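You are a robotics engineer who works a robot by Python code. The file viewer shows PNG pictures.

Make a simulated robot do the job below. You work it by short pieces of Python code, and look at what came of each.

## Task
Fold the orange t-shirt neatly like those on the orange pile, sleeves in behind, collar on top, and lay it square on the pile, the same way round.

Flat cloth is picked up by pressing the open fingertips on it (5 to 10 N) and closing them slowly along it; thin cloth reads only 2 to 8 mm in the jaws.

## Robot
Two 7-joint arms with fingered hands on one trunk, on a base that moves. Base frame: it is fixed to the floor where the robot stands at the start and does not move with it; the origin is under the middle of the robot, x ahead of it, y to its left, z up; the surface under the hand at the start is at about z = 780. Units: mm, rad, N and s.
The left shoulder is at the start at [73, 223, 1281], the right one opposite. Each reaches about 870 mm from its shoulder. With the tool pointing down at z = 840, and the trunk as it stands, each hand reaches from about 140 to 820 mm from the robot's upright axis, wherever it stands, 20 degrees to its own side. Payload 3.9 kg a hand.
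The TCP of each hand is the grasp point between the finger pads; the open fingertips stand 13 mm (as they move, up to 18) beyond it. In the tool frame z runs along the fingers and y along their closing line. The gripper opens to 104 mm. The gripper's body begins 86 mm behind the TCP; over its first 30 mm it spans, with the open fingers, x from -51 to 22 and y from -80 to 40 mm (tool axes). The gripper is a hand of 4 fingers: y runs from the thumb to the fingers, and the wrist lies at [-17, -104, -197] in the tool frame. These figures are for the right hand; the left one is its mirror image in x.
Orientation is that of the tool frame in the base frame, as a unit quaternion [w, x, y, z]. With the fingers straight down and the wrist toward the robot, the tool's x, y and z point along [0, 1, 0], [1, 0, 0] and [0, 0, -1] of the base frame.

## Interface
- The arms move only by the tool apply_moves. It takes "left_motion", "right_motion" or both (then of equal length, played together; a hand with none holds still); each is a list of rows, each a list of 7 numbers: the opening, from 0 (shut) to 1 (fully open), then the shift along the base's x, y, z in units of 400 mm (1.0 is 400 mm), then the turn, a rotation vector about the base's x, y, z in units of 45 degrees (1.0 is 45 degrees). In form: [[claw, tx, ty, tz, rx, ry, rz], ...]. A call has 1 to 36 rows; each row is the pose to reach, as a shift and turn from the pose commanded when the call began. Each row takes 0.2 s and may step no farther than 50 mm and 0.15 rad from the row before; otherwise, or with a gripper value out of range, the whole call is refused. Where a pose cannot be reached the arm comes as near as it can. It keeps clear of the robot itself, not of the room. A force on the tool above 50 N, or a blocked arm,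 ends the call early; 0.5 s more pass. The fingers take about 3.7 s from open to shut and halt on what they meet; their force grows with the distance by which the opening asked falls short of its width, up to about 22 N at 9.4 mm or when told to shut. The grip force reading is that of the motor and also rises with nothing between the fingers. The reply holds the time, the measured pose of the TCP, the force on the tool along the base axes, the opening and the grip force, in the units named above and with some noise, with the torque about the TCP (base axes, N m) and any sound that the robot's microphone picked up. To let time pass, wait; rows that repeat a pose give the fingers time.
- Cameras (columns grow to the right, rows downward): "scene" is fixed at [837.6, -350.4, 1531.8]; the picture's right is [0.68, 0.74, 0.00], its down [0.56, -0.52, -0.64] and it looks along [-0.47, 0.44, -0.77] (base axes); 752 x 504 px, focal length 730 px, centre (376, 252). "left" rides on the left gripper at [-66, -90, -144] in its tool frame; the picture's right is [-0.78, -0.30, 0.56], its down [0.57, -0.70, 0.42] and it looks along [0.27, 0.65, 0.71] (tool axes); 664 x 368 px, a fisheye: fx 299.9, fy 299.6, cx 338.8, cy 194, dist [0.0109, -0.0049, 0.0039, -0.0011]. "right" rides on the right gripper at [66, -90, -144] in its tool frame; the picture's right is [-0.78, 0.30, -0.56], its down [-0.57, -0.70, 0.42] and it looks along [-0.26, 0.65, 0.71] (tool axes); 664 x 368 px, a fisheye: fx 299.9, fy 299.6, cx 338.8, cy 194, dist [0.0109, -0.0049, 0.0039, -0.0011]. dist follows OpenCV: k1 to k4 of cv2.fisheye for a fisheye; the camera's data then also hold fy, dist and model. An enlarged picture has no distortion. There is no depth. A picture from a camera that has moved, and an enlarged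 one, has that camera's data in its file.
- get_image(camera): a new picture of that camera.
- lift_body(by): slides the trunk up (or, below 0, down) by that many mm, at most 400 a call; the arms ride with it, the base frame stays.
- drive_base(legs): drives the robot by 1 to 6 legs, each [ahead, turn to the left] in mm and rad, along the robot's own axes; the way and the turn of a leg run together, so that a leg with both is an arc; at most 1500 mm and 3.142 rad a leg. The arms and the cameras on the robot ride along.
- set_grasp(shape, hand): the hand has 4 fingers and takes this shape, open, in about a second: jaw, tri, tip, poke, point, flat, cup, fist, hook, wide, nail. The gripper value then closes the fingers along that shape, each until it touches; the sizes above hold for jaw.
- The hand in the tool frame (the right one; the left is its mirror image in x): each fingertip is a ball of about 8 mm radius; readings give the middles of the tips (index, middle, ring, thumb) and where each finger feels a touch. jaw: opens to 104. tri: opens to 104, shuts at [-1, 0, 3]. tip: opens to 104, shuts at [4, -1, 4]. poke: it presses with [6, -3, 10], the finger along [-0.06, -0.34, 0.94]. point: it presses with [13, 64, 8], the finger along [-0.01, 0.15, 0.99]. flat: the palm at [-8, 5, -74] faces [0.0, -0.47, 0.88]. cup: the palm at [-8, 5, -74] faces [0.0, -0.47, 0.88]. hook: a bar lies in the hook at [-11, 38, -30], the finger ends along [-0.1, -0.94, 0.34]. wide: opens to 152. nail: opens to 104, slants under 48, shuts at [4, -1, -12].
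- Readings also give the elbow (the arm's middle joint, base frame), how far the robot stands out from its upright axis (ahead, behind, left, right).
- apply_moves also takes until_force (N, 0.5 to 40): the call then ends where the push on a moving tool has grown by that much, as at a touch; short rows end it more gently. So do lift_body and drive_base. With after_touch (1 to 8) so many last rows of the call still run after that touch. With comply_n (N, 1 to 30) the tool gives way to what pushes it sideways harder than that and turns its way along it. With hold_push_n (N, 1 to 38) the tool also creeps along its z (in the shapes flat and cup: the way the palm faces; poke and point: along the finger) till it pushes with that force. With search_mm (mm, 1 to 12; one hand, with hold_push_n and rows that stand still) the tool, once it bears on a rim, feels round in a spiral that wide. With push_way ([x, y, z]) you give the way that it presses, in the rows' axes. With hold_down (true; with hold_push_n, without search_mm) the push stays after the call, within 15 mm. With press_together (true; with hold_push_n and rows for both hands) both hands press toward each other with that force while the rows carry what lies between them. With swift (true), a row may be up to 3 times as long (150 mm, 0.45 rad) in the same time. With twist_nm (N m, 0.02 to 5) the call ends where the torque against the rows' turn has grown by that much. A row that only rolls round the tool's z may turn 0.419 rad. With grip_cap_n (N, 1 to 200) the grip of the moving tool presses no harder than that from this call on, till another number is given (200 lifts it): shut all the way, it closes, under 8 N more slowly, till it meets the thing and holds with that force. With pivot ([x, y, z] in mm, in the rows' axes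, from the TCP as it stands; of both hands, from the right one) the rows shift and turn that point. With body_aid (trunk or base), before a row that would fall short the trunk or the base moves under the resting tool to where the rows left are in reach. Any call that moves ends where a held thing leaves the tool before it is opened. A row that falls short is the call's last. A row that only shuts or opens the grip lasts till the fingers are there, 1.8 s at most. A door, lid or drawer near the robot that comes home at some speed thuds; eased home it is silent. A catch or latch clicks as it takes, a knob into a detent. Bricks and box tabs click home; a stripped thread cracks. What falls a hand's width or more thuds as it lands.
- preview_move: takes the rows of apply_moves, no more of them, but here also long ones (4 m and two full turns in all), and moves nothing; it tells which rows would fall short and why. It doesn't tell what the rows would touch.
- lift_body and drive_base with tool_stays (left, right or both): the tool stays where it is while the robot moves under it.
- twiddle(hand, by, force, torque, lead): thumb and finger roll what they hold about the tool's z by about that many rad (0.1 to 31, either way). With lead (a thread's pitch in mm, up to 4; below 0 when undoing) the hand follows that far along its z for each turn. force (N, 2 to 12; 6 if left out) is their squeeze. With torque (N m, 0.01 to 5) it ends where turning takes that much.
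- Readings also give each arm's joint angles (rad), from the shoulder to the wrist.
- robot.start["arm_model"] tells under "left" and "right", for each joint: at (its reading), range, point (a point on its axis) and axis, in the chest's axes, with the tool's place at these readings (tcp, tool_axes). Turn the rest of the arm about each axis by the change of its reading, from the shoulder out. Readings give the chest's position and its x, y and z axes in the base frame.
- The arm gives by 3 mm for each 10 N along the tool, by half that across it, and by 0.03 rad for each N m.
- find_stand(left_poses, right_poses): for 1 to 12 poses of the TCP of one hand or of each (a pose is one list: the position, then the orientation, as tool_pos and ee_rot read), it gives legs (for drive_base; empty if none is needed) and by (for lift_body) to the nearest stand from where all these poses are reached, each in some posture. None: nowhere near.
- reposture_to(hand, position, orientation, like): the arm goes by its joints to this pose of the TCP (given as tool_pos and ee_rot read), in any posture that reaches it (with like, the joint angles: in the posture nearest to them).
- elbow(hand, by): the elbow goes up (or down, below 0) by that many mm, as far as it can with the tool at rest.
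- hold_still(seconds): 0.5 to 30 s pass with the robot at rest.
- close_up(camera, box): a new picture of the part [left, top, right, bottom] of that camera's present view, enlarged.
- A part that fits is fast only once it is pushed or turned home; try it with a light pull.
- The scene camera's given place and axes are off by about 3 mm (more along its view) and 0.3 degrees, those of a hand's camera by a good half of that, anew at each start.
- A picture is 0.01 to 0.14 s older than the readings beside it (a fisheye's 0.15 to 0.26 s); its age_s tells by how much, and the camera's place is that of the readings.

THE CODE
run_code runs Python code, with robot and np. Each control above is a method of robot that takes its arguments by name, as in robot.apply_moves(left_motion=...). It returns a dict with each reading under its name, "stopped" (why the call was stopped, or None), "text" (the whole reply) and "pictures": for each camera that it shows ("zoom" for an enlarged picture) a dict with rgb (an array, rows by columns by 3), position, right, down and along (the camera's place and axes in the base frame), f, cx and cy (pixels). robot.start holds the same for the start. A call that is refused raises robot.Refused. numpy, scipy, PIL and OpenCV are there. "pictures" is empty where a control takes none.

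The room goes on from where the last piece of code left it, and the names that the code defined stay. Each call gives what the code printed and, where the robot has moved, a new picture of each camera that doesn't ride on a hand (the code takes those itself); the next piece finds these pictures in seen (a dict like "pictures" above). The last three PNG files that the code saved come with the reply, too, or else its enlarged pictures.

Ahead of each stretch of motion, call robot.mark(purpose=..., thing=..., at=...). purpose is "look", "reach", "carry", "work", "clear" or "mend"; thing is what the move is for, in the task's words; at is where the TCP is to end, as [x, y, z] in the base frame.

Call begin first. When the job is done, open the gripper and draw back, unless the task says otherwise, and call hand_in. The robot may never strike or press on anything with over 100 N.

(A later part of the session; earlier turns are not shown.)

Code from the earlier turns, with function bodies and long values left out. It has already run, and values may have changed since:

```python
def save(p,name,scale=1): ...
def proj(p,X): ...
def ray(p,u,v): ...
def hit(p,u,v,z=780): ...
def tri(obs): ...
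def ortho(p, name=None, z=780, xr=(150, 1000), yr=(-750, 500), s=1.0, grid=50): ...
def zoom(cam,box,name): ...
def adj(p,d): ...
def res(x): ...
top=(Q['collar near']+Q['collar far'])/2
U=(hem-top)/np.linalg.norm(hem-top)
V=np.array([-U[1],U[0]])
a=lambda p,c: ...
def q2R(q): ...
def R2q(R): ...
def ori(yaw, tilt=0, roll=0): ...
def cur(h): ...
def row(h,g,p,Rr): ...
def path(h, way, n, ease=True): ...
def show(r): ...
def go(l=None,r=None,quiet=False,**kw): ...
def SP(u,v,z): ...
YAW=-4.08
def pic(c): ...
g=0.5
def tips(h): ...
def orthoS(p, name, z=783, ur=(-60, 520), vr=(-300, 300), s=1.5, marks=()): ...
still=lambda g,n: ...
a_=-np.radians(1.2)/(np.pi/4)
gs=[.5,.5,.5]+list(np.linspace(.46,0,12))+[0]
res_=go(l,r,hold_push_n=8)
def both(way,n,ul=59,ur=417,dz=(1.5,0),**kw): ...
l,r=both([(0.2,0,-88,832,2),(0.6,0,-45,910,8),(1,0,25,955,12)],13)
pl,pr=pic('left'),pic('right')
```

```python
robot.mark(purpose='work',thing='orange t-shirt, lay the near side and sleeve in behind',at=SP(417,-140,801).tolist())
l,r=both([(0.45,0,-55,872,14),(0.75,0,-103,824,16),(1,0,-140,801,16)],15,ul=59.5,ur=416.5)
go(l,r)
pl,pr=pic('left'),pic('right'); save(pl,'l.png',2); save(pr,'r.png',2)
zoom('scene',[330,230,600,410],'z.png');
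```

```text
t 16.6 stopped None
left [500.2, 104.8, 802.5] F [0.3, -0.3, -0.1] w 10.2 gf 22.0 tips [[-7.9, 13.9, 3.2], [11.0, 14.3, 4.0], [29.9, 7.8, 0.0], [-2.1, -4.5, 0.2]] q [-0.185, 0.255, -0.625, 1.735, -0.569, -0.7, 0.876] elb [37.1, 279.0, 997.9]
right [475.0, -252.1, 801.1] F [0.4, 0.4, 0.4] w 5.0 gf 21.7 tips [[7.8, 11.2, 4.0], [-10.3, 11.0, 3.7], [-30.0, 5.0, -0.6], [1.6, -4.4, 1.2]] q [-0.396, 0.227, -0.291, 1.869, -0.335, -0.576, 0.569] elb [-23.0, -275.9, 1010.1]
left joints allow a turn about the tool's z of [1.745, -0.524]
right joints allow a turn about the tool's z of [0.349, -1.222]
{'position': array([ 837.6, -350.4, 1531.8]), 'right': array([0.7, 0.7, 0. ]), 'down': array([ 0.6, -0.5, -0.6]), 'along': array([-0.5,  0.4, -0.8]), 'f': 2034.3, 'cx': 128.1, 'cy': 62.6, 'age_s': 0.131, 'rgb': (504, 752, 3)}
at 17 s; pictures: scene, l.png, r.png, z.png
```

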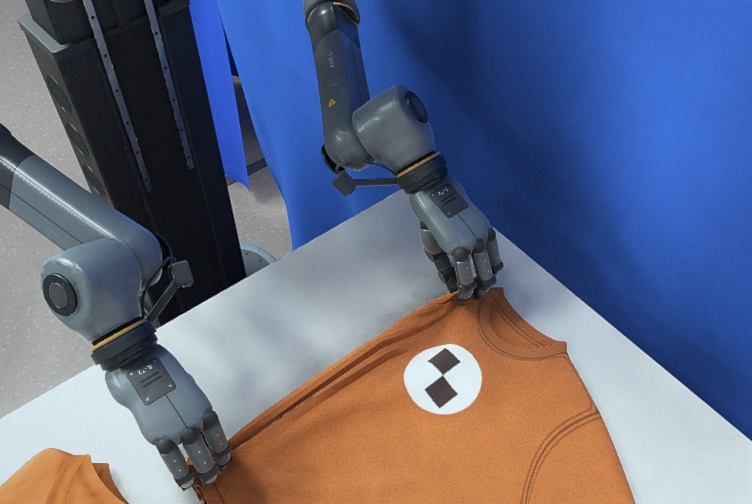

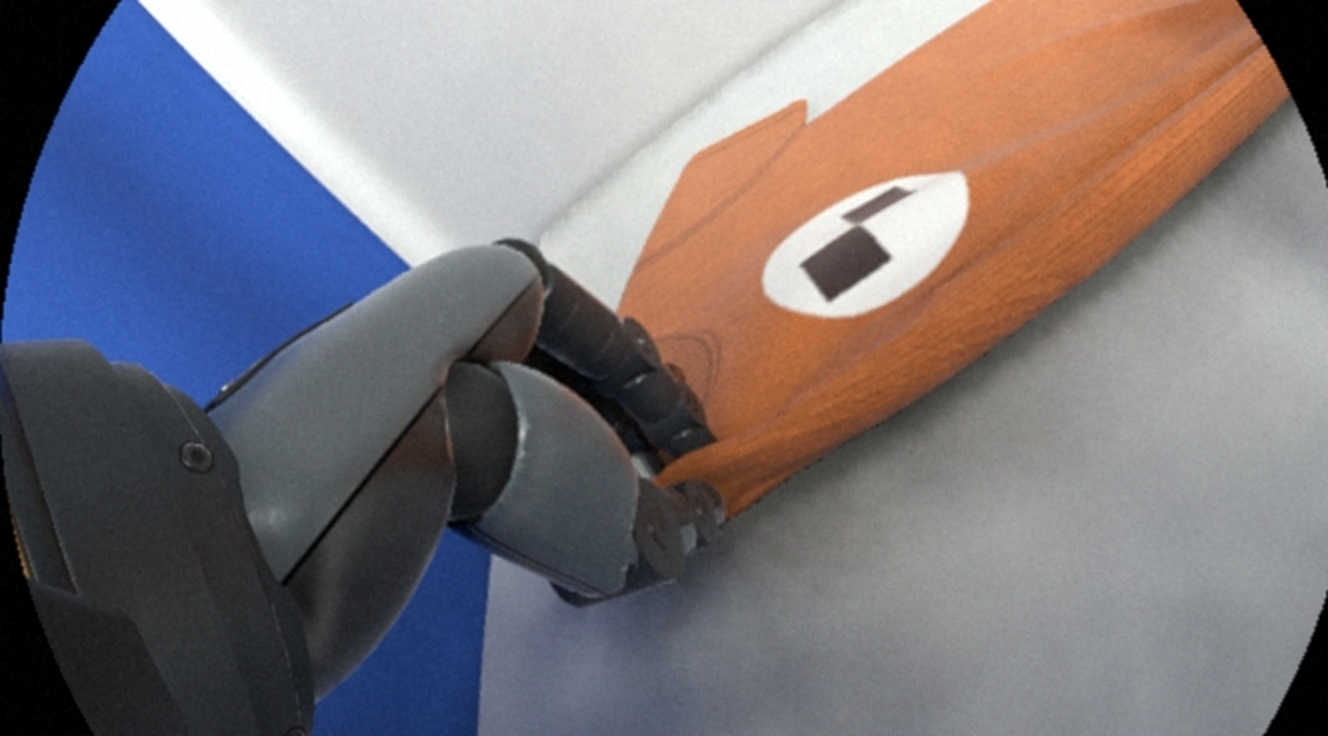

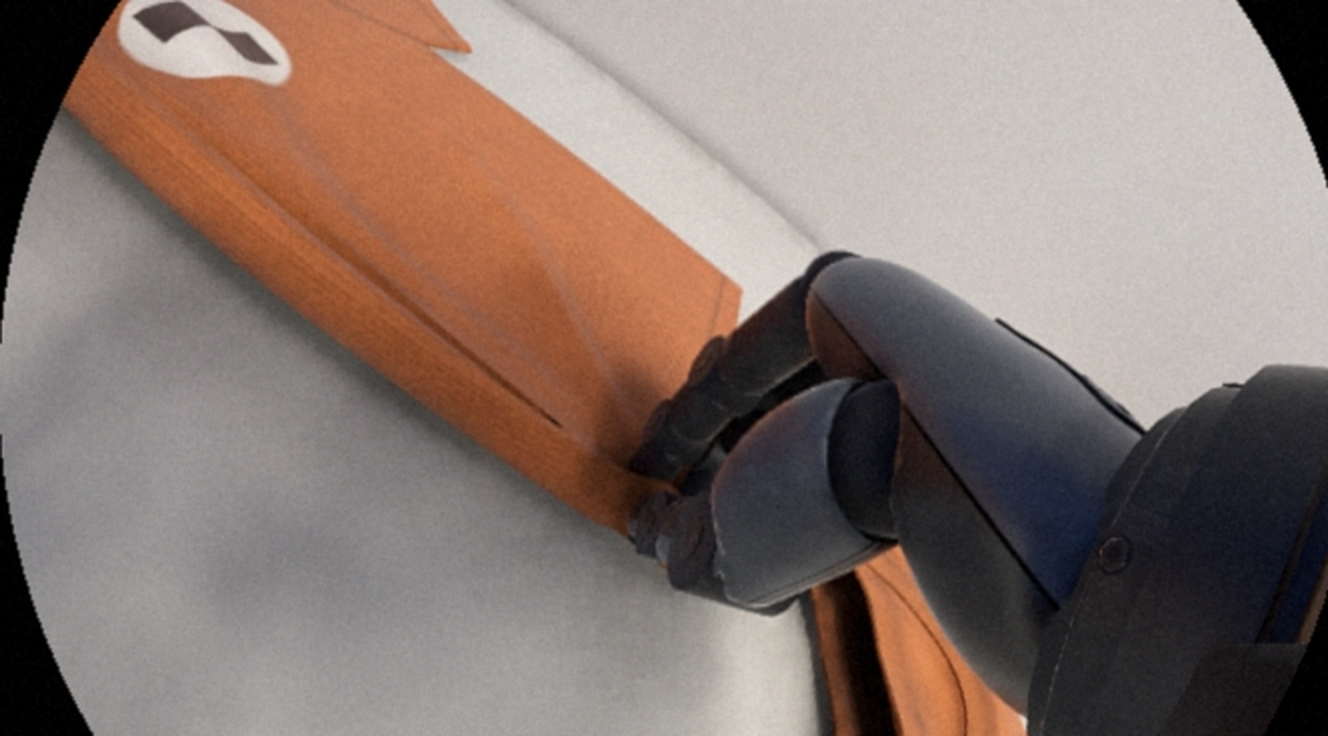

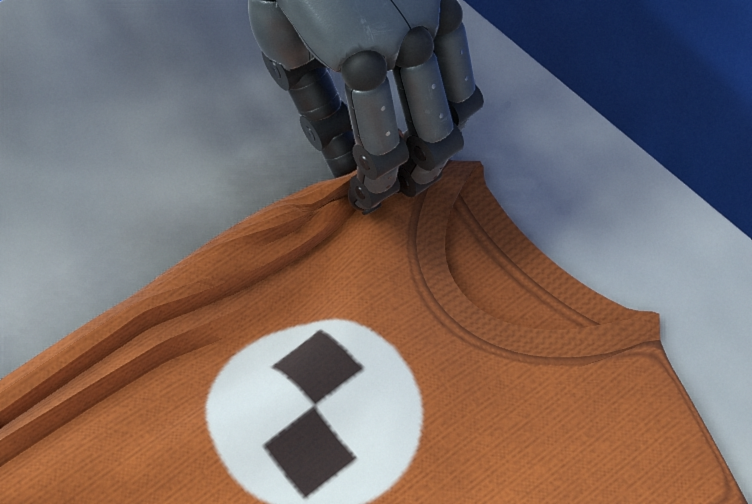

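```python
robot.mark(purpose='clear',thing='orange t-shirt, let go of the near fold',at=SP(417,-165,804).tolist())
l,r=both([(0.5,0.2,-147,802,16),(1,0.36,-165,804,16)],8,ul=60,ur=416,ease=False)
go(l,r)
pl,pr=pic('left'),pic('right'); save(pl,'l.png',2); save(pr,'r.png',2)
zoom('scene',[180,230,600,504],'z.png');
```

```text
t 18.7 stopped None
left [475.9, 106.0, 806.0] F [0.3, 0.3, -0.4] w 36.2 gf 0.0 tips [[-9.0, 26.5, 3.7], [10.8, 25.4, 4.1], [32.1, 25.8, 0.5], [-0.3, -27.7, 2.6]] q [-0.26, 0.265, -0.634, 1.805, -0.6, -0.707, 0.881] elb [14.0, 280.9, 1002.0]
right [450.2, -248.8, 804.2] F [-0.2, 0.1, -0.2] w 36.4 gf 0.0 tips [[8.1, 26.3, 3.9], [-11.0, 25.7, 3.0], [-32.6, 25.7, -0.1], [-0.1, -27.0, 2.4]] q [-0.478, 0.218, -0.304, 1.932, -0.367, -0.56, 0.567] elb [-46.9, -271.0, 1018.1]
left joints allow a turn about the tool's z of [6.283, -0.524]
right joints allow a turn about the tool's z of [0.175, -1.222]
{'position': array([ 837.6, -350.4, 1531.8]), 'right': array([0.7, 0.7, 0. ]), 'down': array([ 0.6, -0.5, -0.6]), 'along': array([-0.5,  0.4, -0.8]), 'f': 1307.8, 'cx': 350.9, 'cy': 52.8, 'age_s': 0.131, 'rgb': (504, 752, 3)}
at 19 s; pictures: scene, l.png, r.png, z.png
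```

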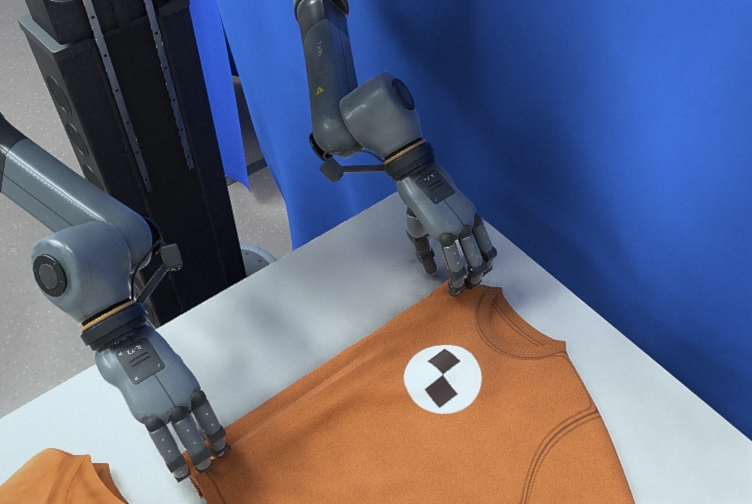

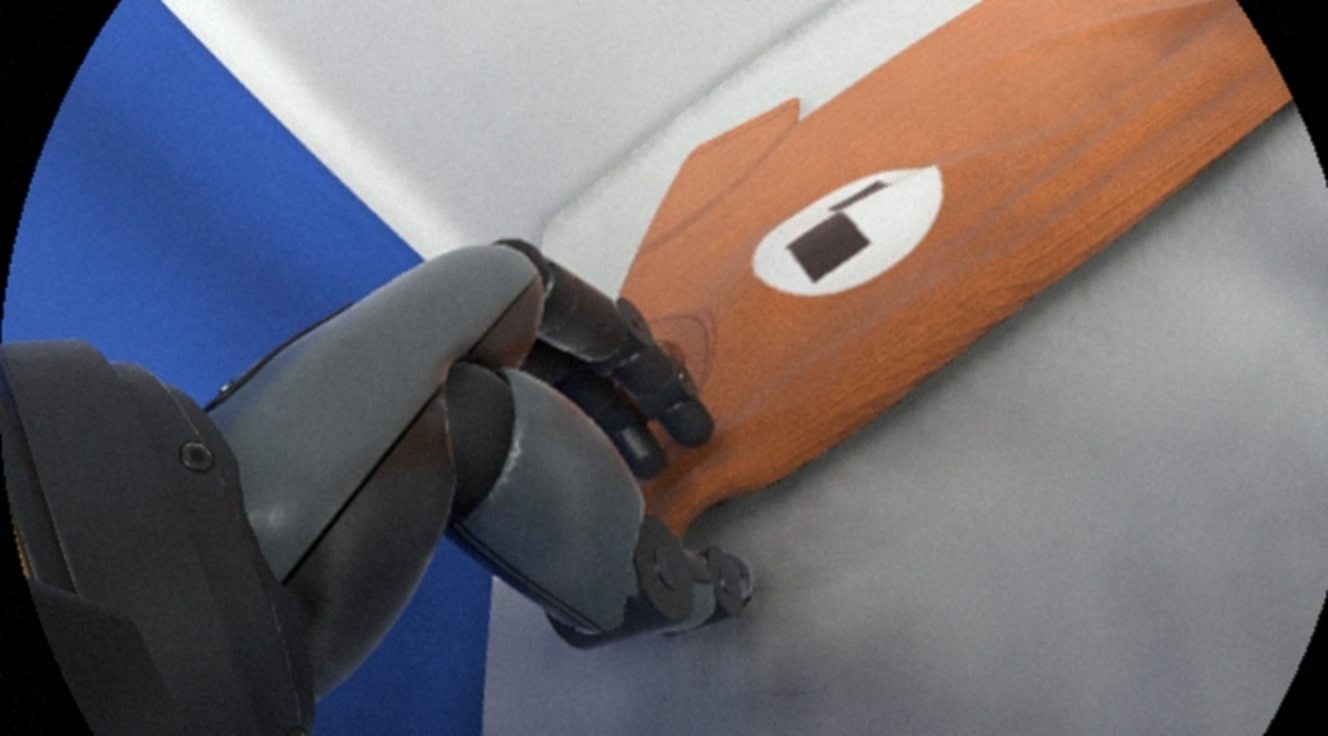

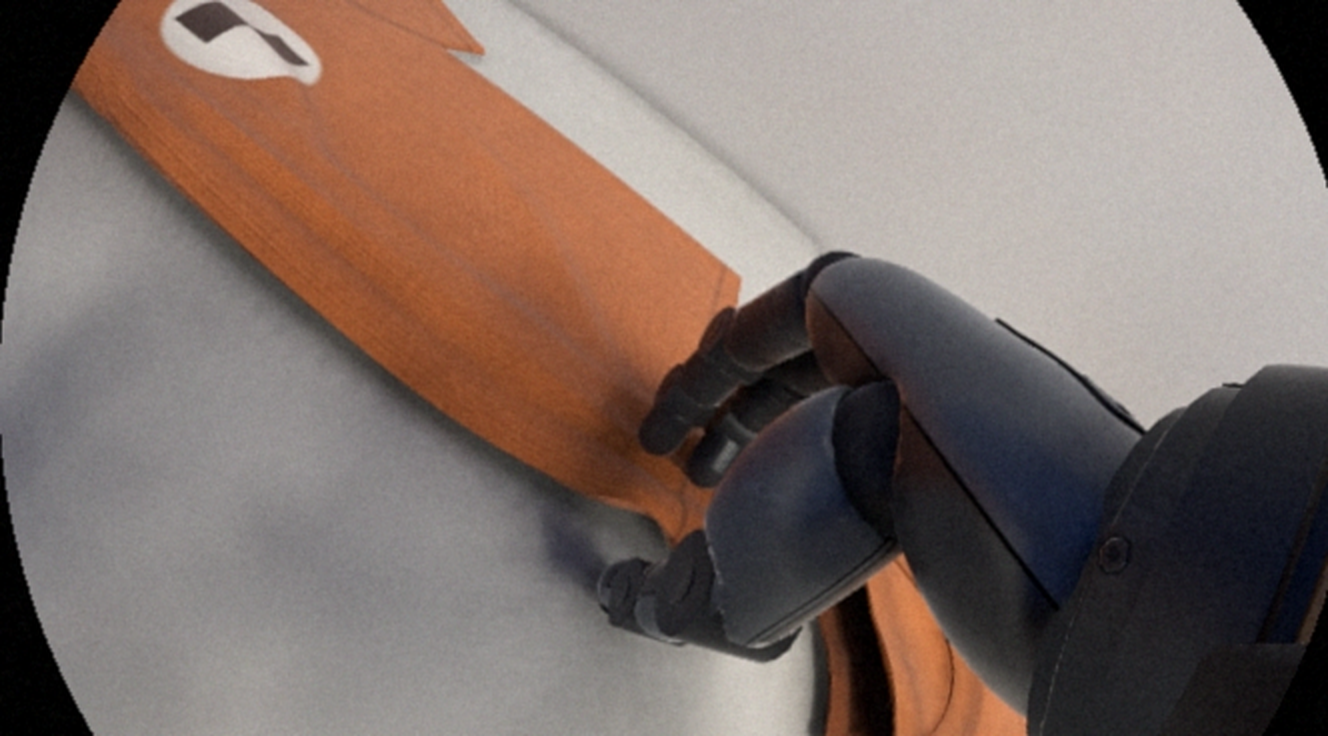

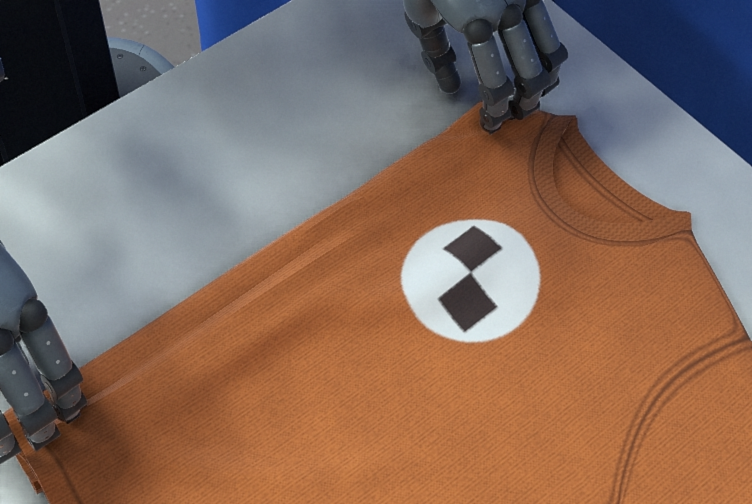

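```python
ps=pic('scene')
orthoS(ps,'os.png',z=788,vr=(-220,230),s=2)
orthoS(pr,'or.png',z=783,vr=(-220,230),s=2)
orthoS(pl,'ol.png',z=783,vr=(-220,230),s=2)
```

```text
at 19 s; pictures: os.png, or.png, ol.png
```

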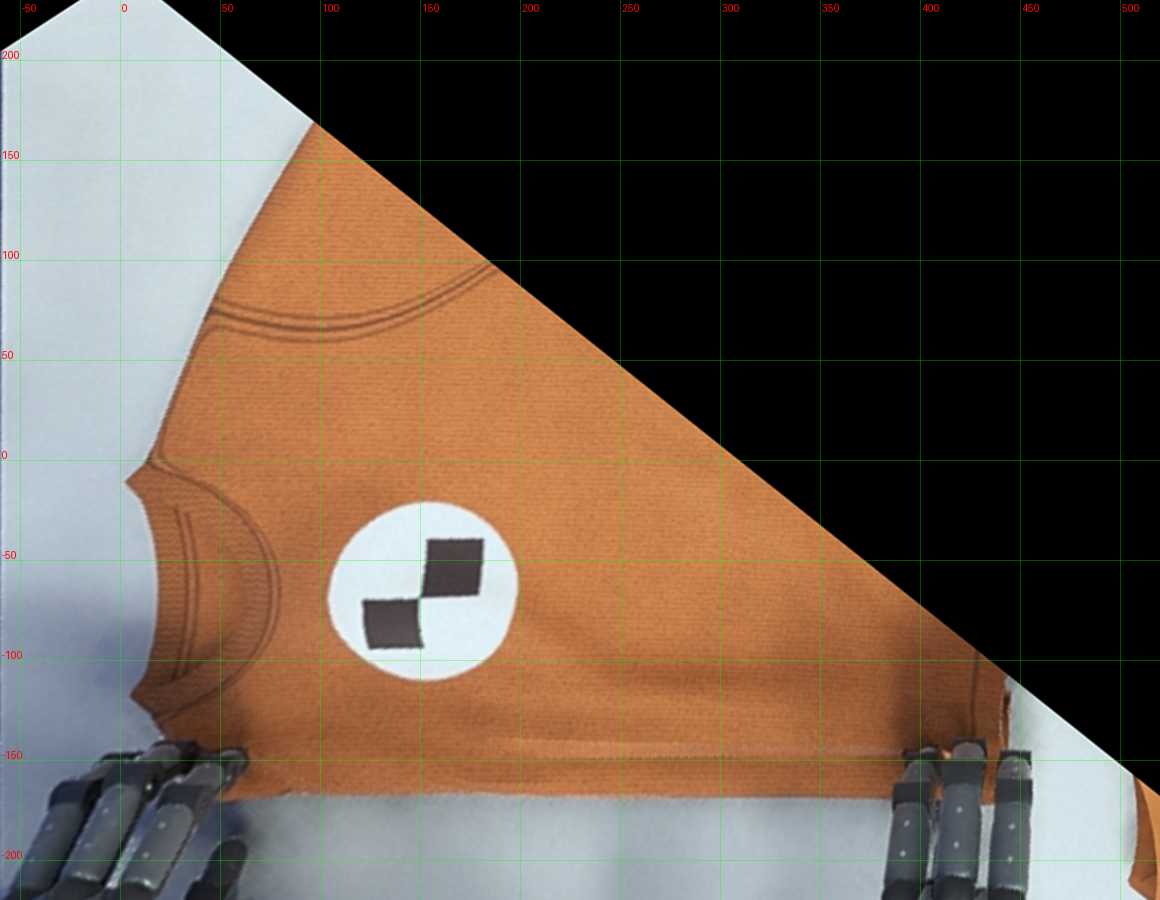

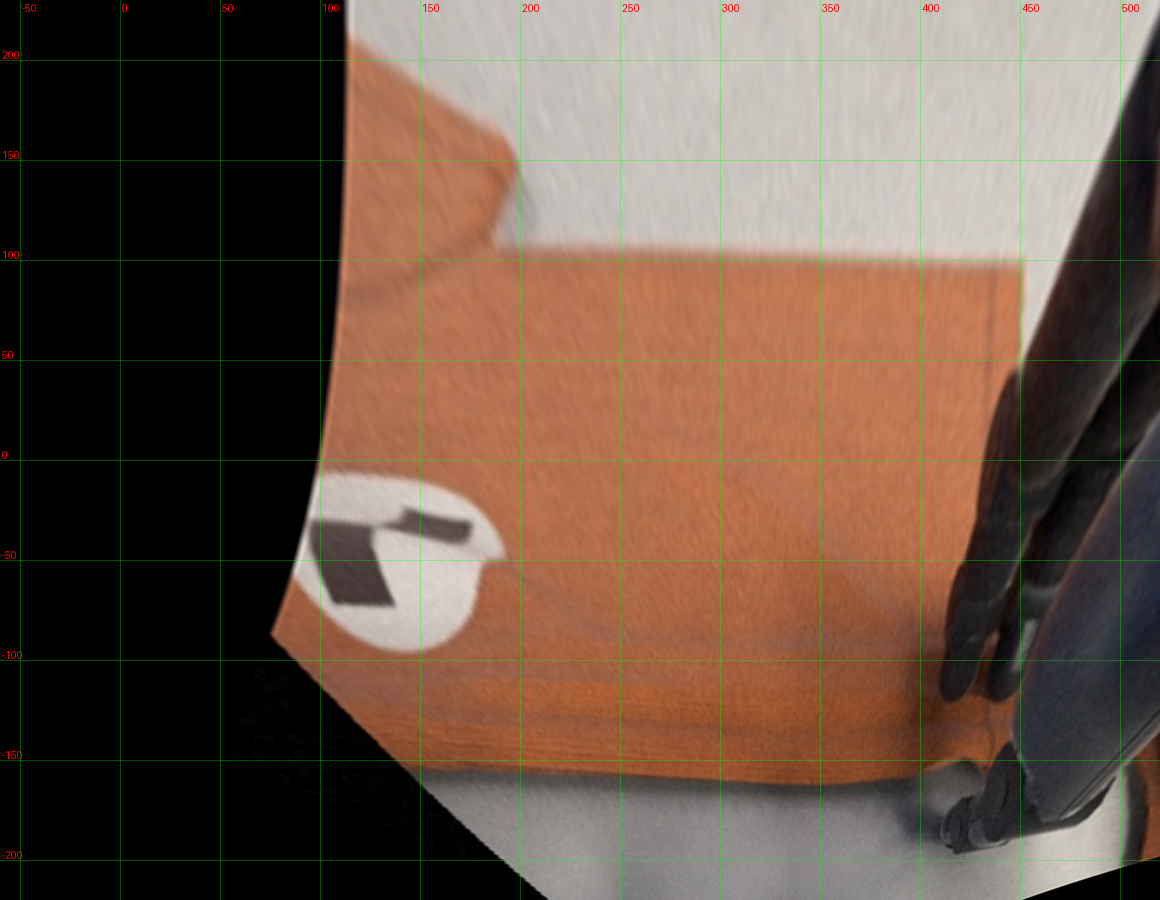

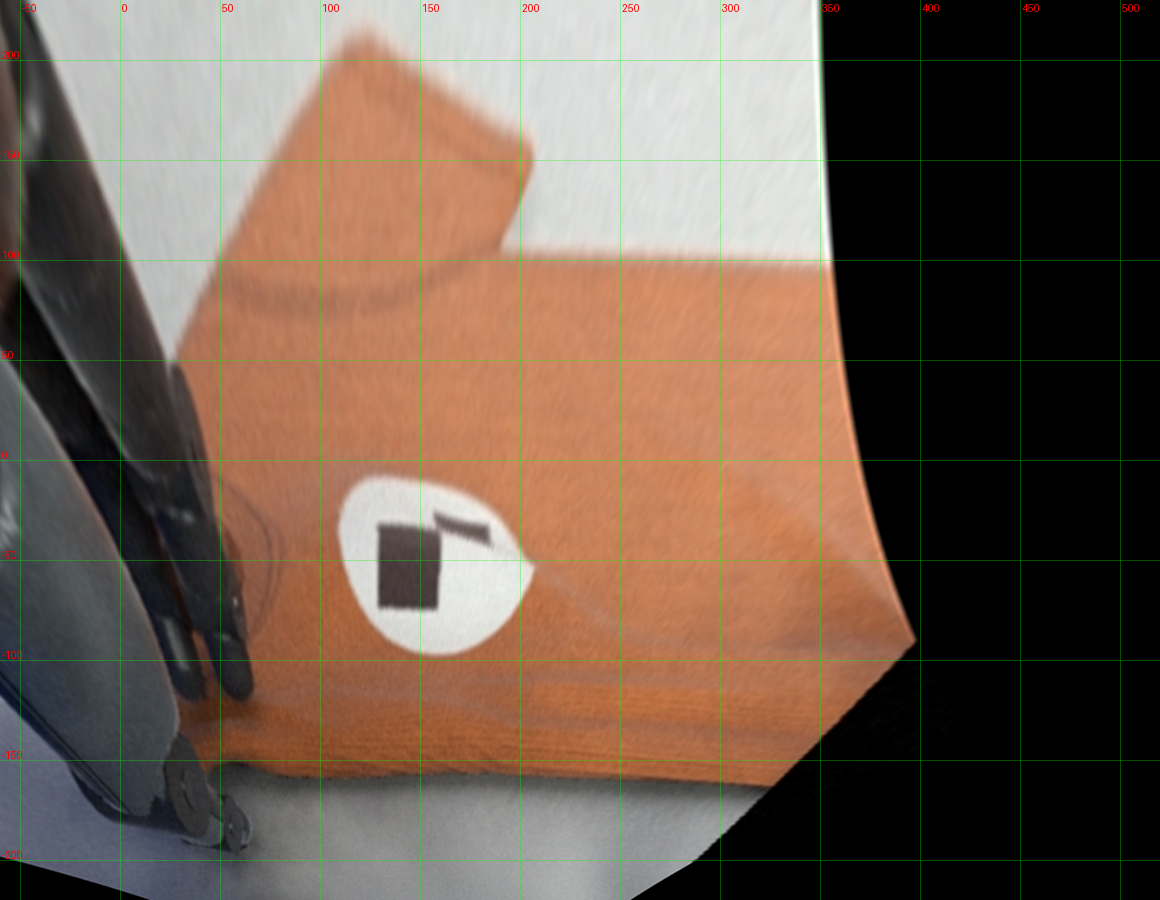

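```python
robot.mark(purpose='reach',thing='orange t-shirt, far side fold line',at=SP(416,19,800).tolist())
g=.5
l=path('left',[(0.25,.42,SP(60,-158,840),ori(YAW,12)),(0.65,g,SP(61,-50,858),ori(YAW,4)),(1,g,SP(62,22,824),ori(YAW,1))],11)
r=path('right',[(0.25,.42,SP(416,-158,840),ori(YAW,12)),(0.65,g,SP(416,-50,858),ori(YAW,4)),(1,g,SP(416,19,824),ori(YAW,0))],11)
go(l,r)
pl,pr,ps=pic('left'),pic('right'),pic('scene')
mk=list(tips('left'))+list(tips('right'))
orthoS(pl,'ol.png',marks=mk,vr=(-220,230),s=2); orthoS(pr,'or.png',marks=mk,vr=(-220,230),s=2); orthoS(ps,'os.png',z=787,marks=mk,vr=(-220,230),s=2)
l,r=both([(0.5,0,-145,940,-8),(1,0,25,803,-16)],2)
print(robot.preview_move(left_motion=l,right_motion=r)['text'])
```

```text
t 21.4 stopped None
left [661.7, 89.8, 823.5] F [-0.1, -0.1, -0.2] w 50.8 gf 0.2 tips [[-9.7, 33.2, 4.7], [10.4, 34.0, 4.4], [31.9, 34.4, -1.0], [1.1, -33.3, 3.2]] q [0.489, 0.208, -0.6, 1.234, 0.052, -0.962, 0.675] elb [236.1, 252.1, 1040.1]
right [633.7, -262.8, 822.7] F [-0.1, 0.0, 0.1] w 51.0 gf 0.1 tips [[10.7, 33.4, 4.1], [-11.7, 33.9, 3.8], [-32.1, 34.0, -0.2], [-1.2, -35.3, 3.3]] q [0.276, 0.328, -0.279, 1.424, 0.133, -1.005, 0.435] elb [181.9, -303.0, 1022.8]
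left joints allow a turn about the tool's z of [1.396, -1.222]
right joints allow a turn about the tool's z of [1.745, -1.571]
every row is in reach
left fingertips at the last pose, as now bent (base frame): [[695.0, 81.0, 792.0], [697.0, 102.0, 791.0], [700.0, 123.0, 795.0], [632.0, 97.0, 811.0]]
right fingertips at the last pose, as now bent (base frame): [[672.0, -256.0, 791.0], [670.0, -277.0, 791.0], [670.0, -298.0, 795.0], [605.0, -262.0, 811.0]]
at 21 s; pictures: scene, ol.png, or.png, os.png
```

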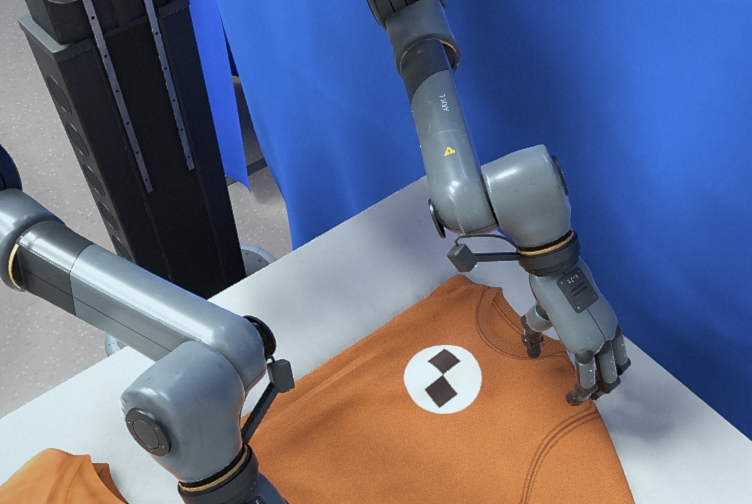

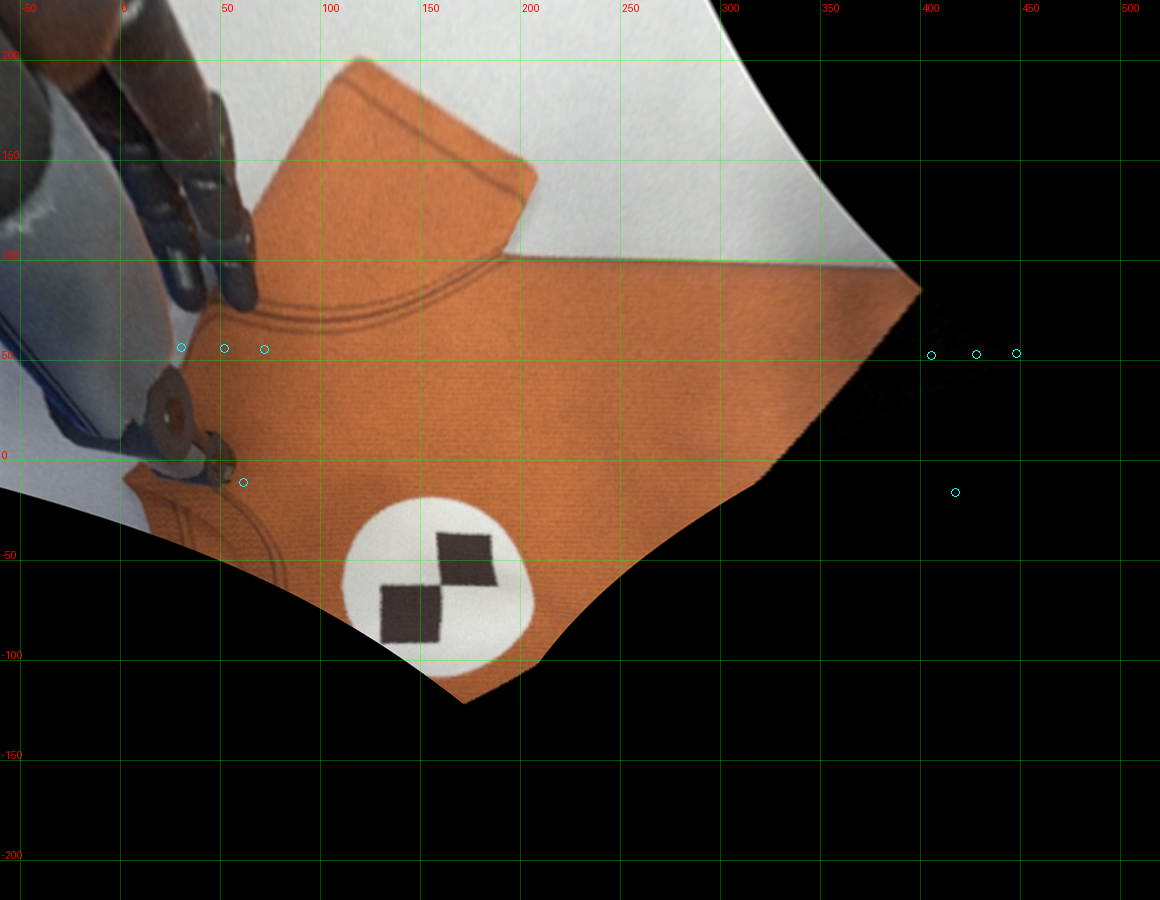

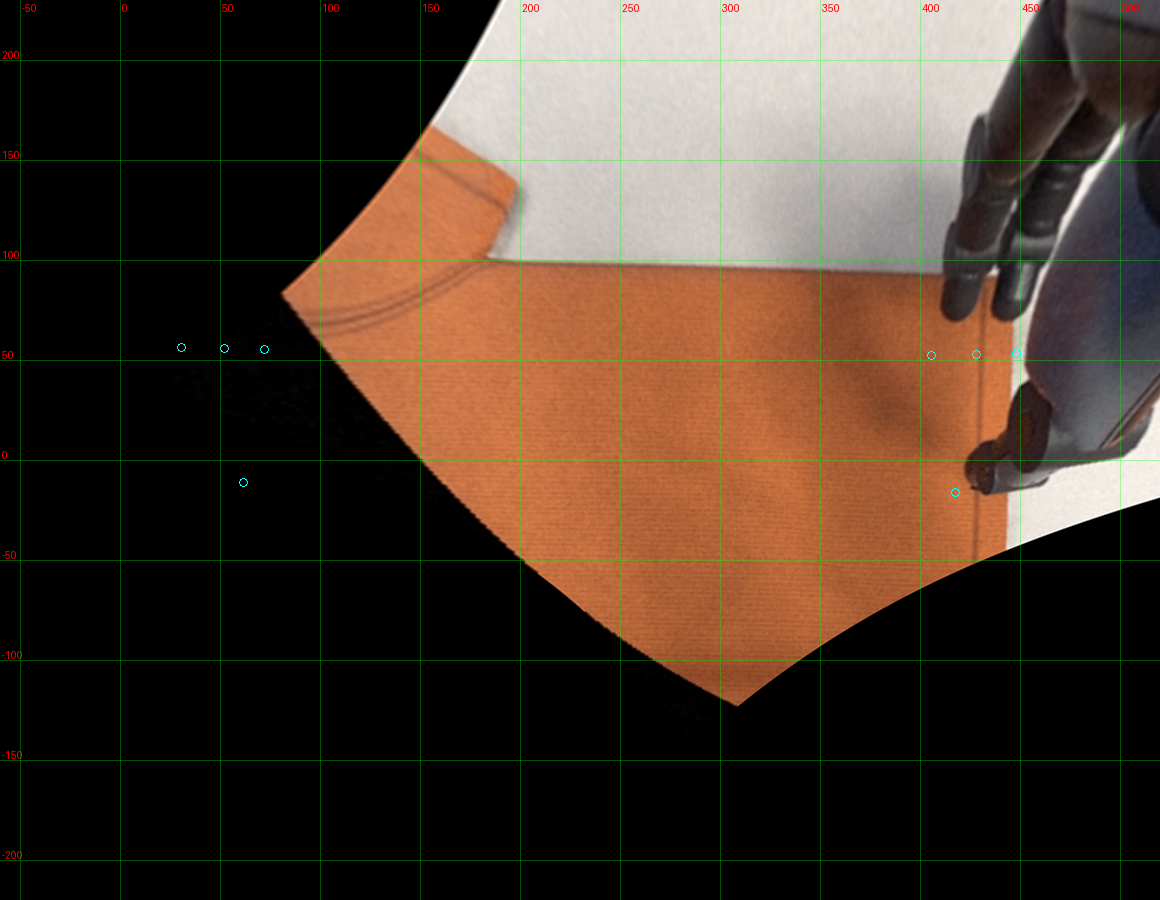

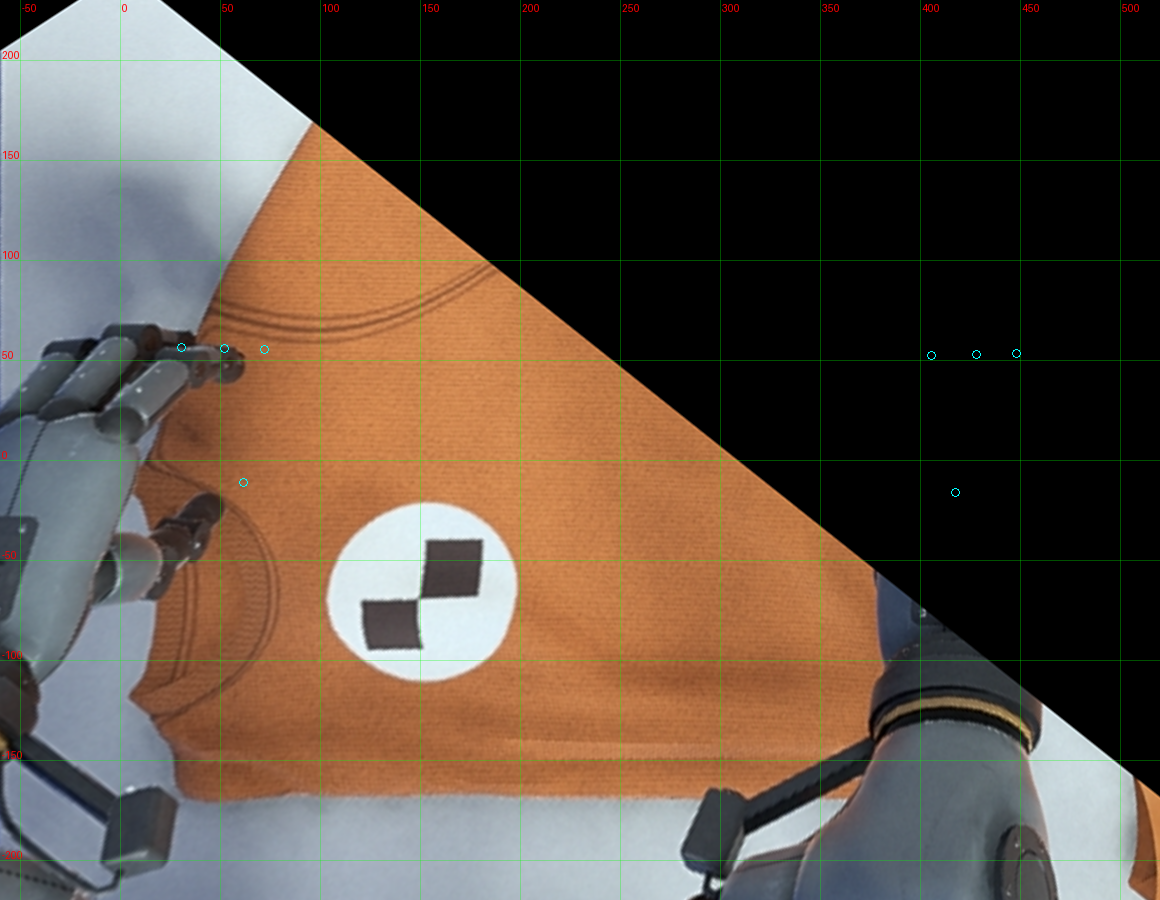

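```python
l=path('left',[(1,g,SP(62,21,800),ori(YAW,1))],3)
r=path('right',[(1,g,SP(414,17,799),ori(YAW,0))],3)
go(l,r,quiet=True)
res_=go(still(g,5),still(g,5),hold_push_n=7)
print(res_['left_ft_torque'],res_['right_ft_torque'])
```

```text
t 24.0 stopped None
left [661.0, 90.7, 797.8] F [0.5, 1.3, 7.2] w 52.0 gf 0.1 tips [[-10.7, 33.6, 4.8], [10.4, 34.0, 4.4], [31.9, 34.4, -1.0], [-0.2, -35.9, 3.1]] q [0.503, 0.211, -0.649, 1.14, 0.051, -0.873, 0.723] elb [239.2, 251.0, 1042.0]
right [632.0, -260.5, 795.6] F [-0.5, -1.2, 8.3] w 51.4 gf 0.0 tips [[10.3, 33.3, 4.8], [-10.8, 33.6, 3.5], [-32.1, 34.0, -0.2], [-0.5, -34.9, 3.2]] q [0.271, 0.305, -0.291, 1.34, 0.108, -0.908, 0.447] elb [180.1, -295.9, 1021.0]
left_mean force [0.24, 0.82, 5.13]
right_mean force [-0.11, -0.67, 4.22]
left joints allow a turn about the tool's z of [1.222, -1.222]
right joints allow a turn about the tool's z of [1.745, -1.396]
[0.03, 0.07, -0.03] [-0.04, -0.01, 0.0]
at 24 s; pictures: scene
```

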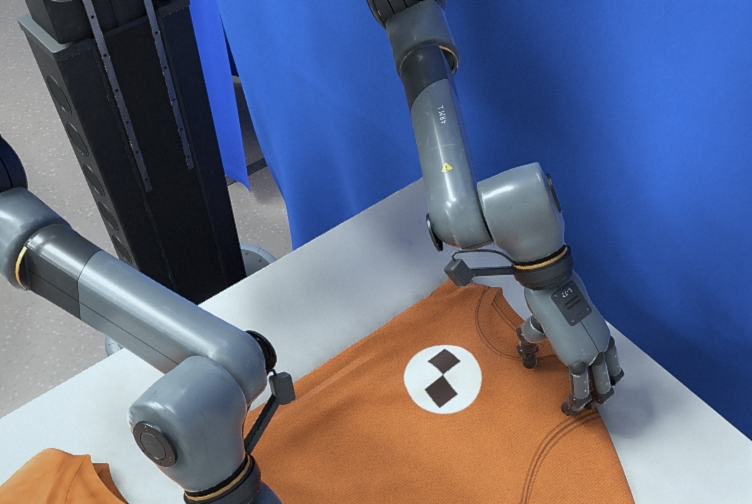

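```python
robot.mark(purpose='work',thing='orange t-shirt, pinch up the far fold line',at=SP(414,-10,795).tolist())
gs=list(np.linspace(.46,0,12))+[0]
rows=[[float(x),*(-V*27*(1-x/.5)/400).tolist(),0,0,0,0] for x in gs]
res_=go(rows,rows,hold_push_n=8)
pl,pr=pic('left'),pic('right'); save(pl,'l.png',2); save(pr,'r.png',2)
zoom('scene',[400,260,660,460],'z.png');
```

```text
t 27.2 stopped None
left [635.2, 91.5, 796.9] F [2.1, -0.5, 8.6] w 9.0 gf 22.4 tips [[-7.9, 11.5, 2.6], [11.0, 11.5, 3.0], [30.1, 7.5, 1.7], [0.2, -5.4, -0.5]] q [0.412, 0.236, -0.651, 1.269, 0.01, -0.911, 0.733] elb [215.0, 263.0, 1029.0]
right [606.0, -257.0, 794.4] F [2.0, 0.5, 8.4] w 10.4 gf 22.1 tips [[8.6, 11.5, 2.2], [-11.3, 12.0, 3.0], [-29.9, 7.8, 0.0], [1.5, -4.0, 0.2]] q [0.18, 0.307, -0.291, 1.452, 0.079, -0.925, 0.457] elb [152.9, -299.2, 1011.9]
left joints allow a turn about the tool's z of [1.571, -1.396]
right joints allow a turn about the tool's z of [1.92, -1.745]
{'position': array([ 837.6, -350.4, 1531.8]), 'right': array([0.7, 0.7, 0. ]), 'down': array([ 0.6, -0.5, -0.6]), 'along': array([-0.5,  0.4, -0.8]), 'f': 1840.6, 'cx': -12.1, 'cy': -20.2, 'age_s': 0.109, 'rgb': (504, 752, 3)}
at 27 s; pictures: scene, l.png, r.png, z.png
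```

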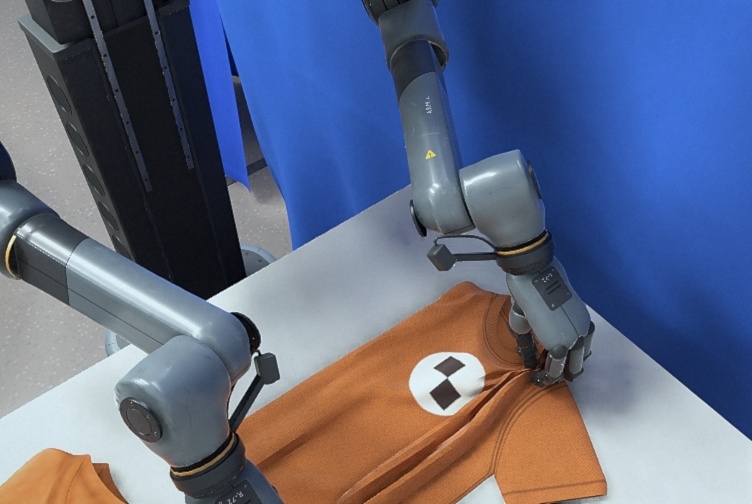

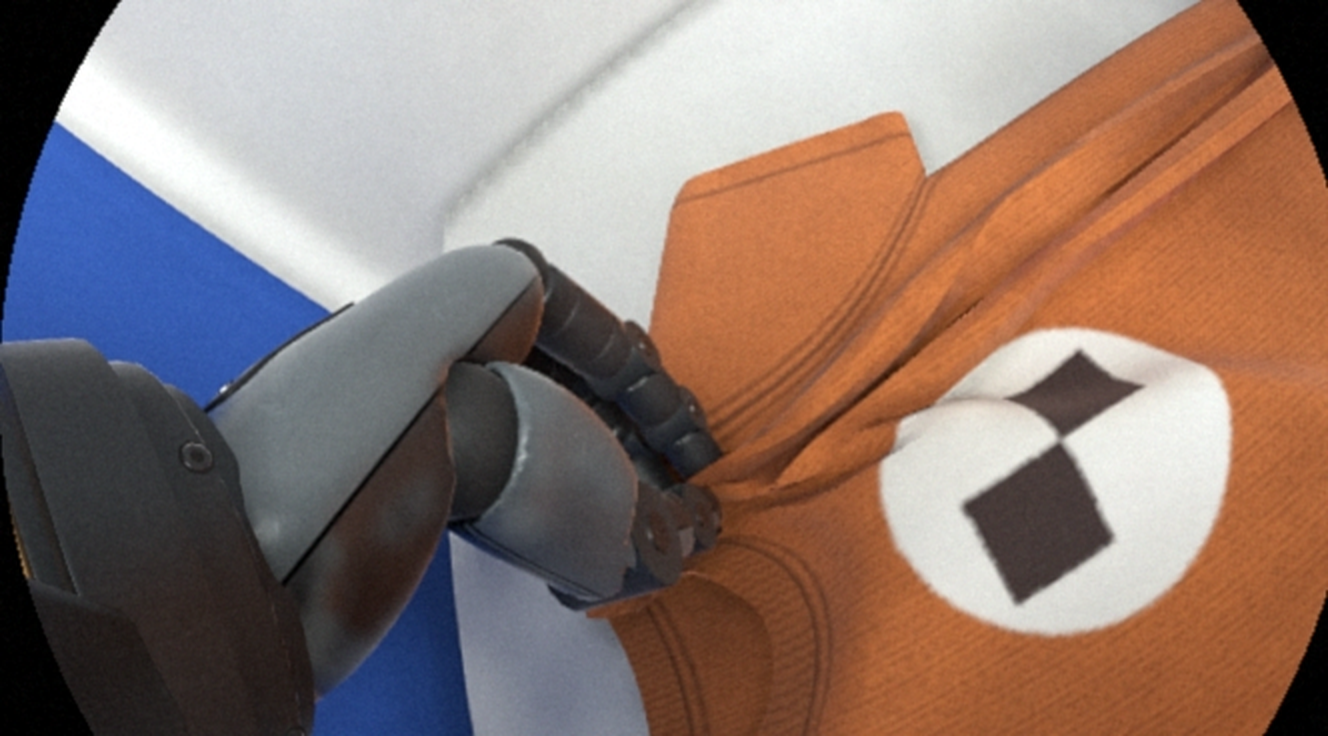

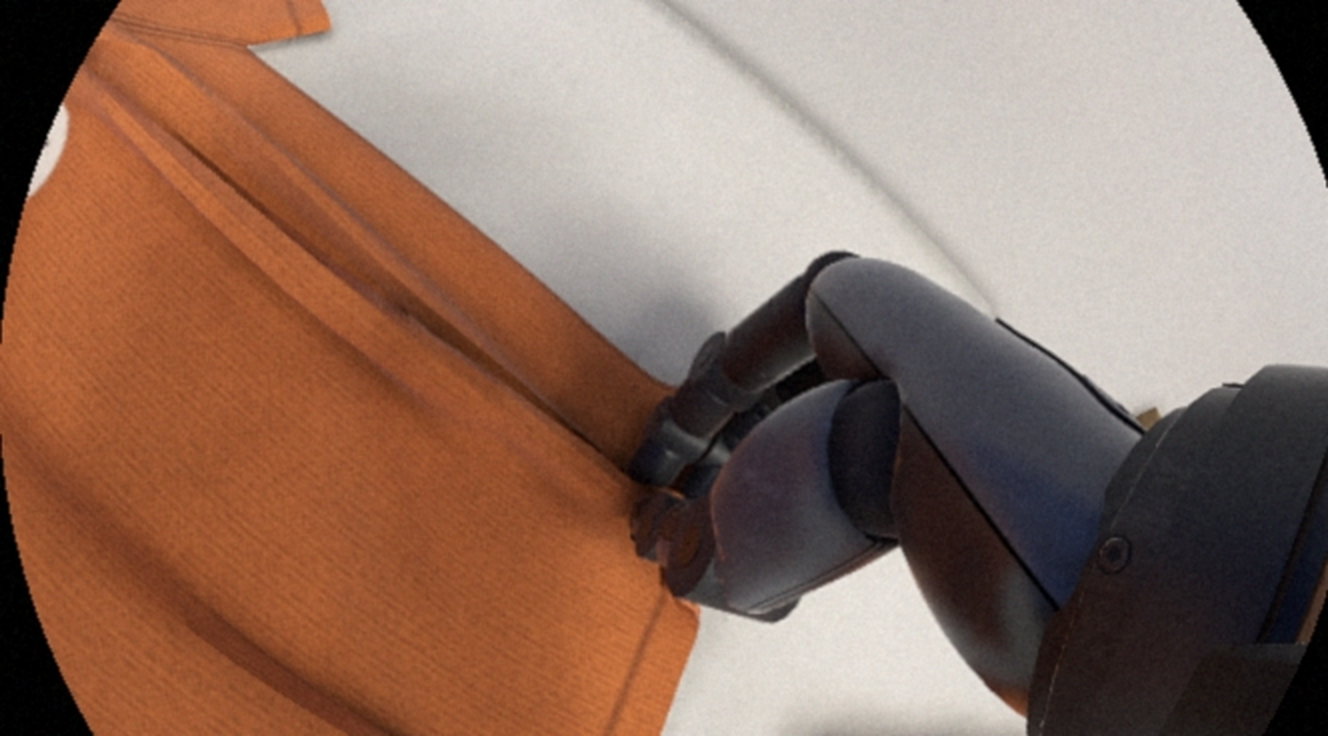

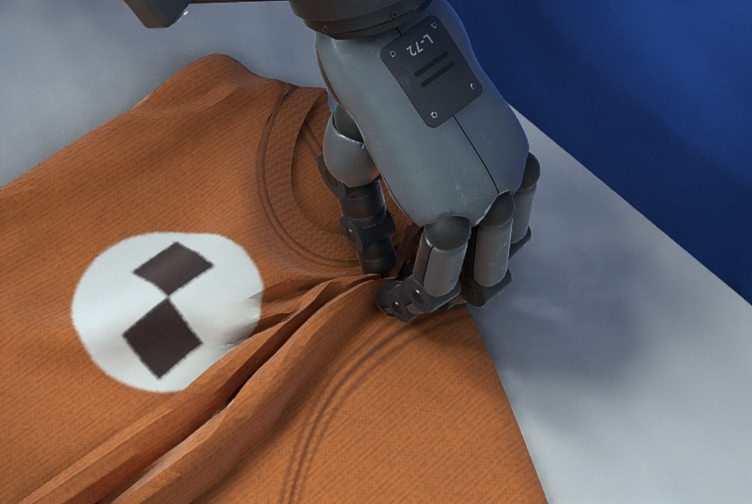

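```python
ps=pic('scene'); mk=list(tips('left'))+list(tips('right'))
orthoS(ps,'os.png',z=787,marks=mk,vr=(-220,230),s=2)
def uv(p): return np.array([(p[:2]-top)@U,(p[:2]-top)@V,p[2]])
print([uv(m) for m in mk])
```

```text
[array([ 70.8,   6.8, 794.6]), array([ 51.9,   6.9, 794.1]), array([ 32.8,   2.9, 795.3]), array([ 62.6, -10.1, 797.3]), array([403.9,   2.5, 792.4]), array([423.8,   3. , 791.5]), array([442.4,  -1.2, 794.3]), array([411.1, -13. , 794.2])]
at 27 s; pictures: os.png
```

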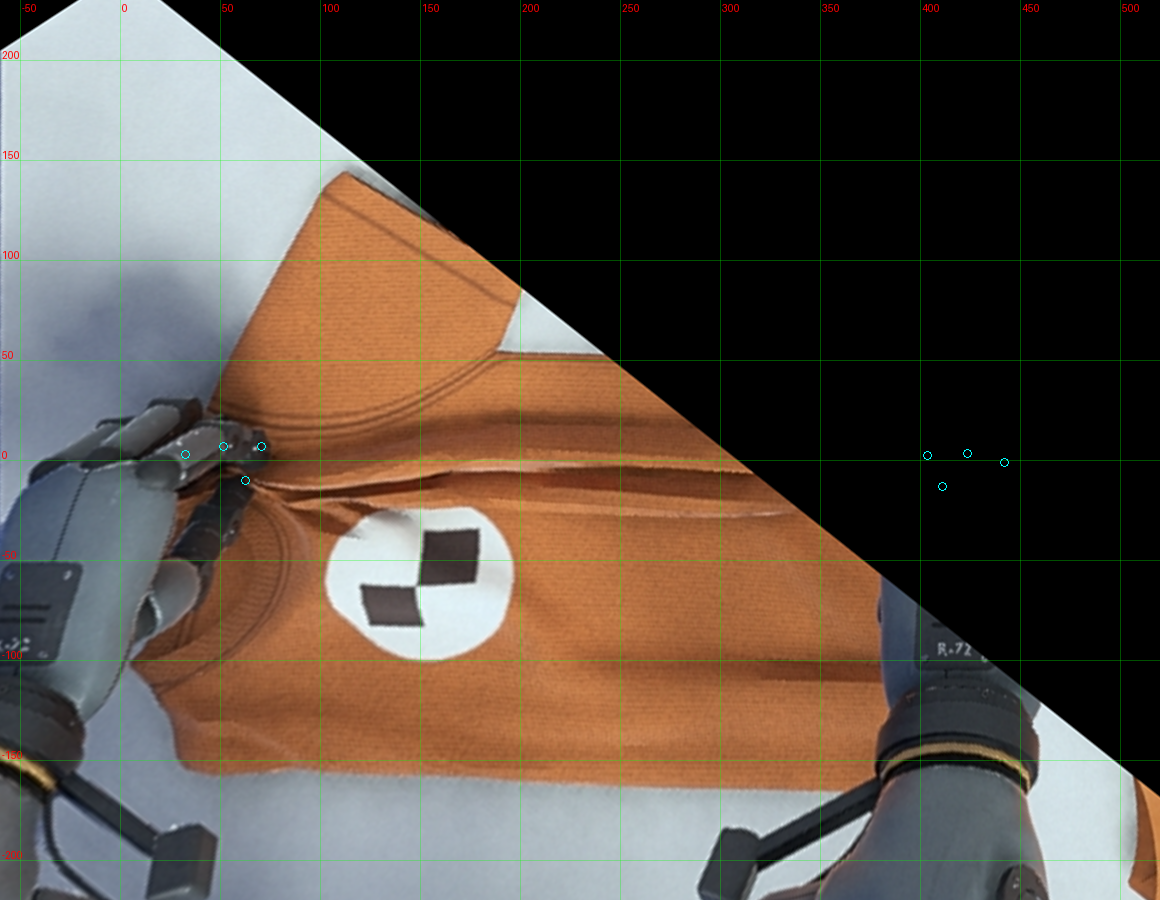

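```python
robot.mark(purpose='work',thing='orange t-shirt, lift the far side to fold it behind',at=SP(413,-146,938).tolist())
def both2(way,n,ul,ur,dv=(0,0),dz=(1.5,0),**kw):
    l=path('left',[(t,g,SP(ul,v+dv[0],z+dz[0]),ori(YAW,ti)) for t,g,v,z,ti in way],n,**kw)
    r=path('right',[(t,g,SP(ur,v+dv[1],z+dz[1]),ori(YAW,ti)) for t,g,v,z,ti in way],n,**kw)
    return l,r
l,r=both2([(0.2,0,-20,832,0),(0.6,0,-68,905,-3),(1,0,-141,943,-5)],13,61.5,413.5,dv=(3,-4),dz=(2,0))
go(l,r)
pl,pr=pic('left'),pic('right'); save(pl,'l.png',2); save(pr,'r.png',2)
zoom('scene',[180,170,600,504],'z.png');
```

```text
t 30.1 stopped stopped in row 12 (left hand): the arm was blocked (forearm on something outside); the commanded pose is now the measured one
left [534.5, 99.8, 926.1] F [0.0, -0.5, -0.4] w 2.4 gf 22.0 tips [[-8.3, 9.6, 3.7], [10.6, 9.9, 4.3], [29.9, 4.4, 0.2], [0.5, -4.5, 0.9]] q [0.243, 0.339, -0.585, 1.953, 0.086, -1.48, 0.654] elb [168.1, 298.9, 1016.9]
right [502.5, -252.4, 924.6] F [-0.1, 0.7, -0.1] w 4.8 gf 21.9 tips [[8.7, 10.9, 3.8], [-11.4, 9.8, 2.4], [-30.1, 4.7, 0.2], [0.5, -4.9, 1.0]] q [-0.024, 0.368, -0.227, 2.11, 0.136, -1.459, 0.431] elb [92.0, -321.0, 1007.9]
left joints allow a turn about the tool's z of [4.014, -1.222]
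right joints allow a turn about the tool's z of [1.396, -4.014]
the left forearm leant on something, up to 12 N 
stops so far 1
stopped in row 12 (left hand) the arm was blocked (forearm on something outside); the commanded pose is now the measured one
{'position': array([ 837.6, -350.4, 1531.8]), 'right': array([0.7, 0.7, 0. ]), 'down': array([ 0.6, -0.5, -0.6]), 'along': array([-0.5,  0.4, -0.8]), 'f': 1102.2, 'cx': 354.9, 'cy': 123.7, 'age_s': 0.106, 'rgb': (504, 752, 3)}
at 31 s; pictures: scene, l.png, r.png, z.png
```

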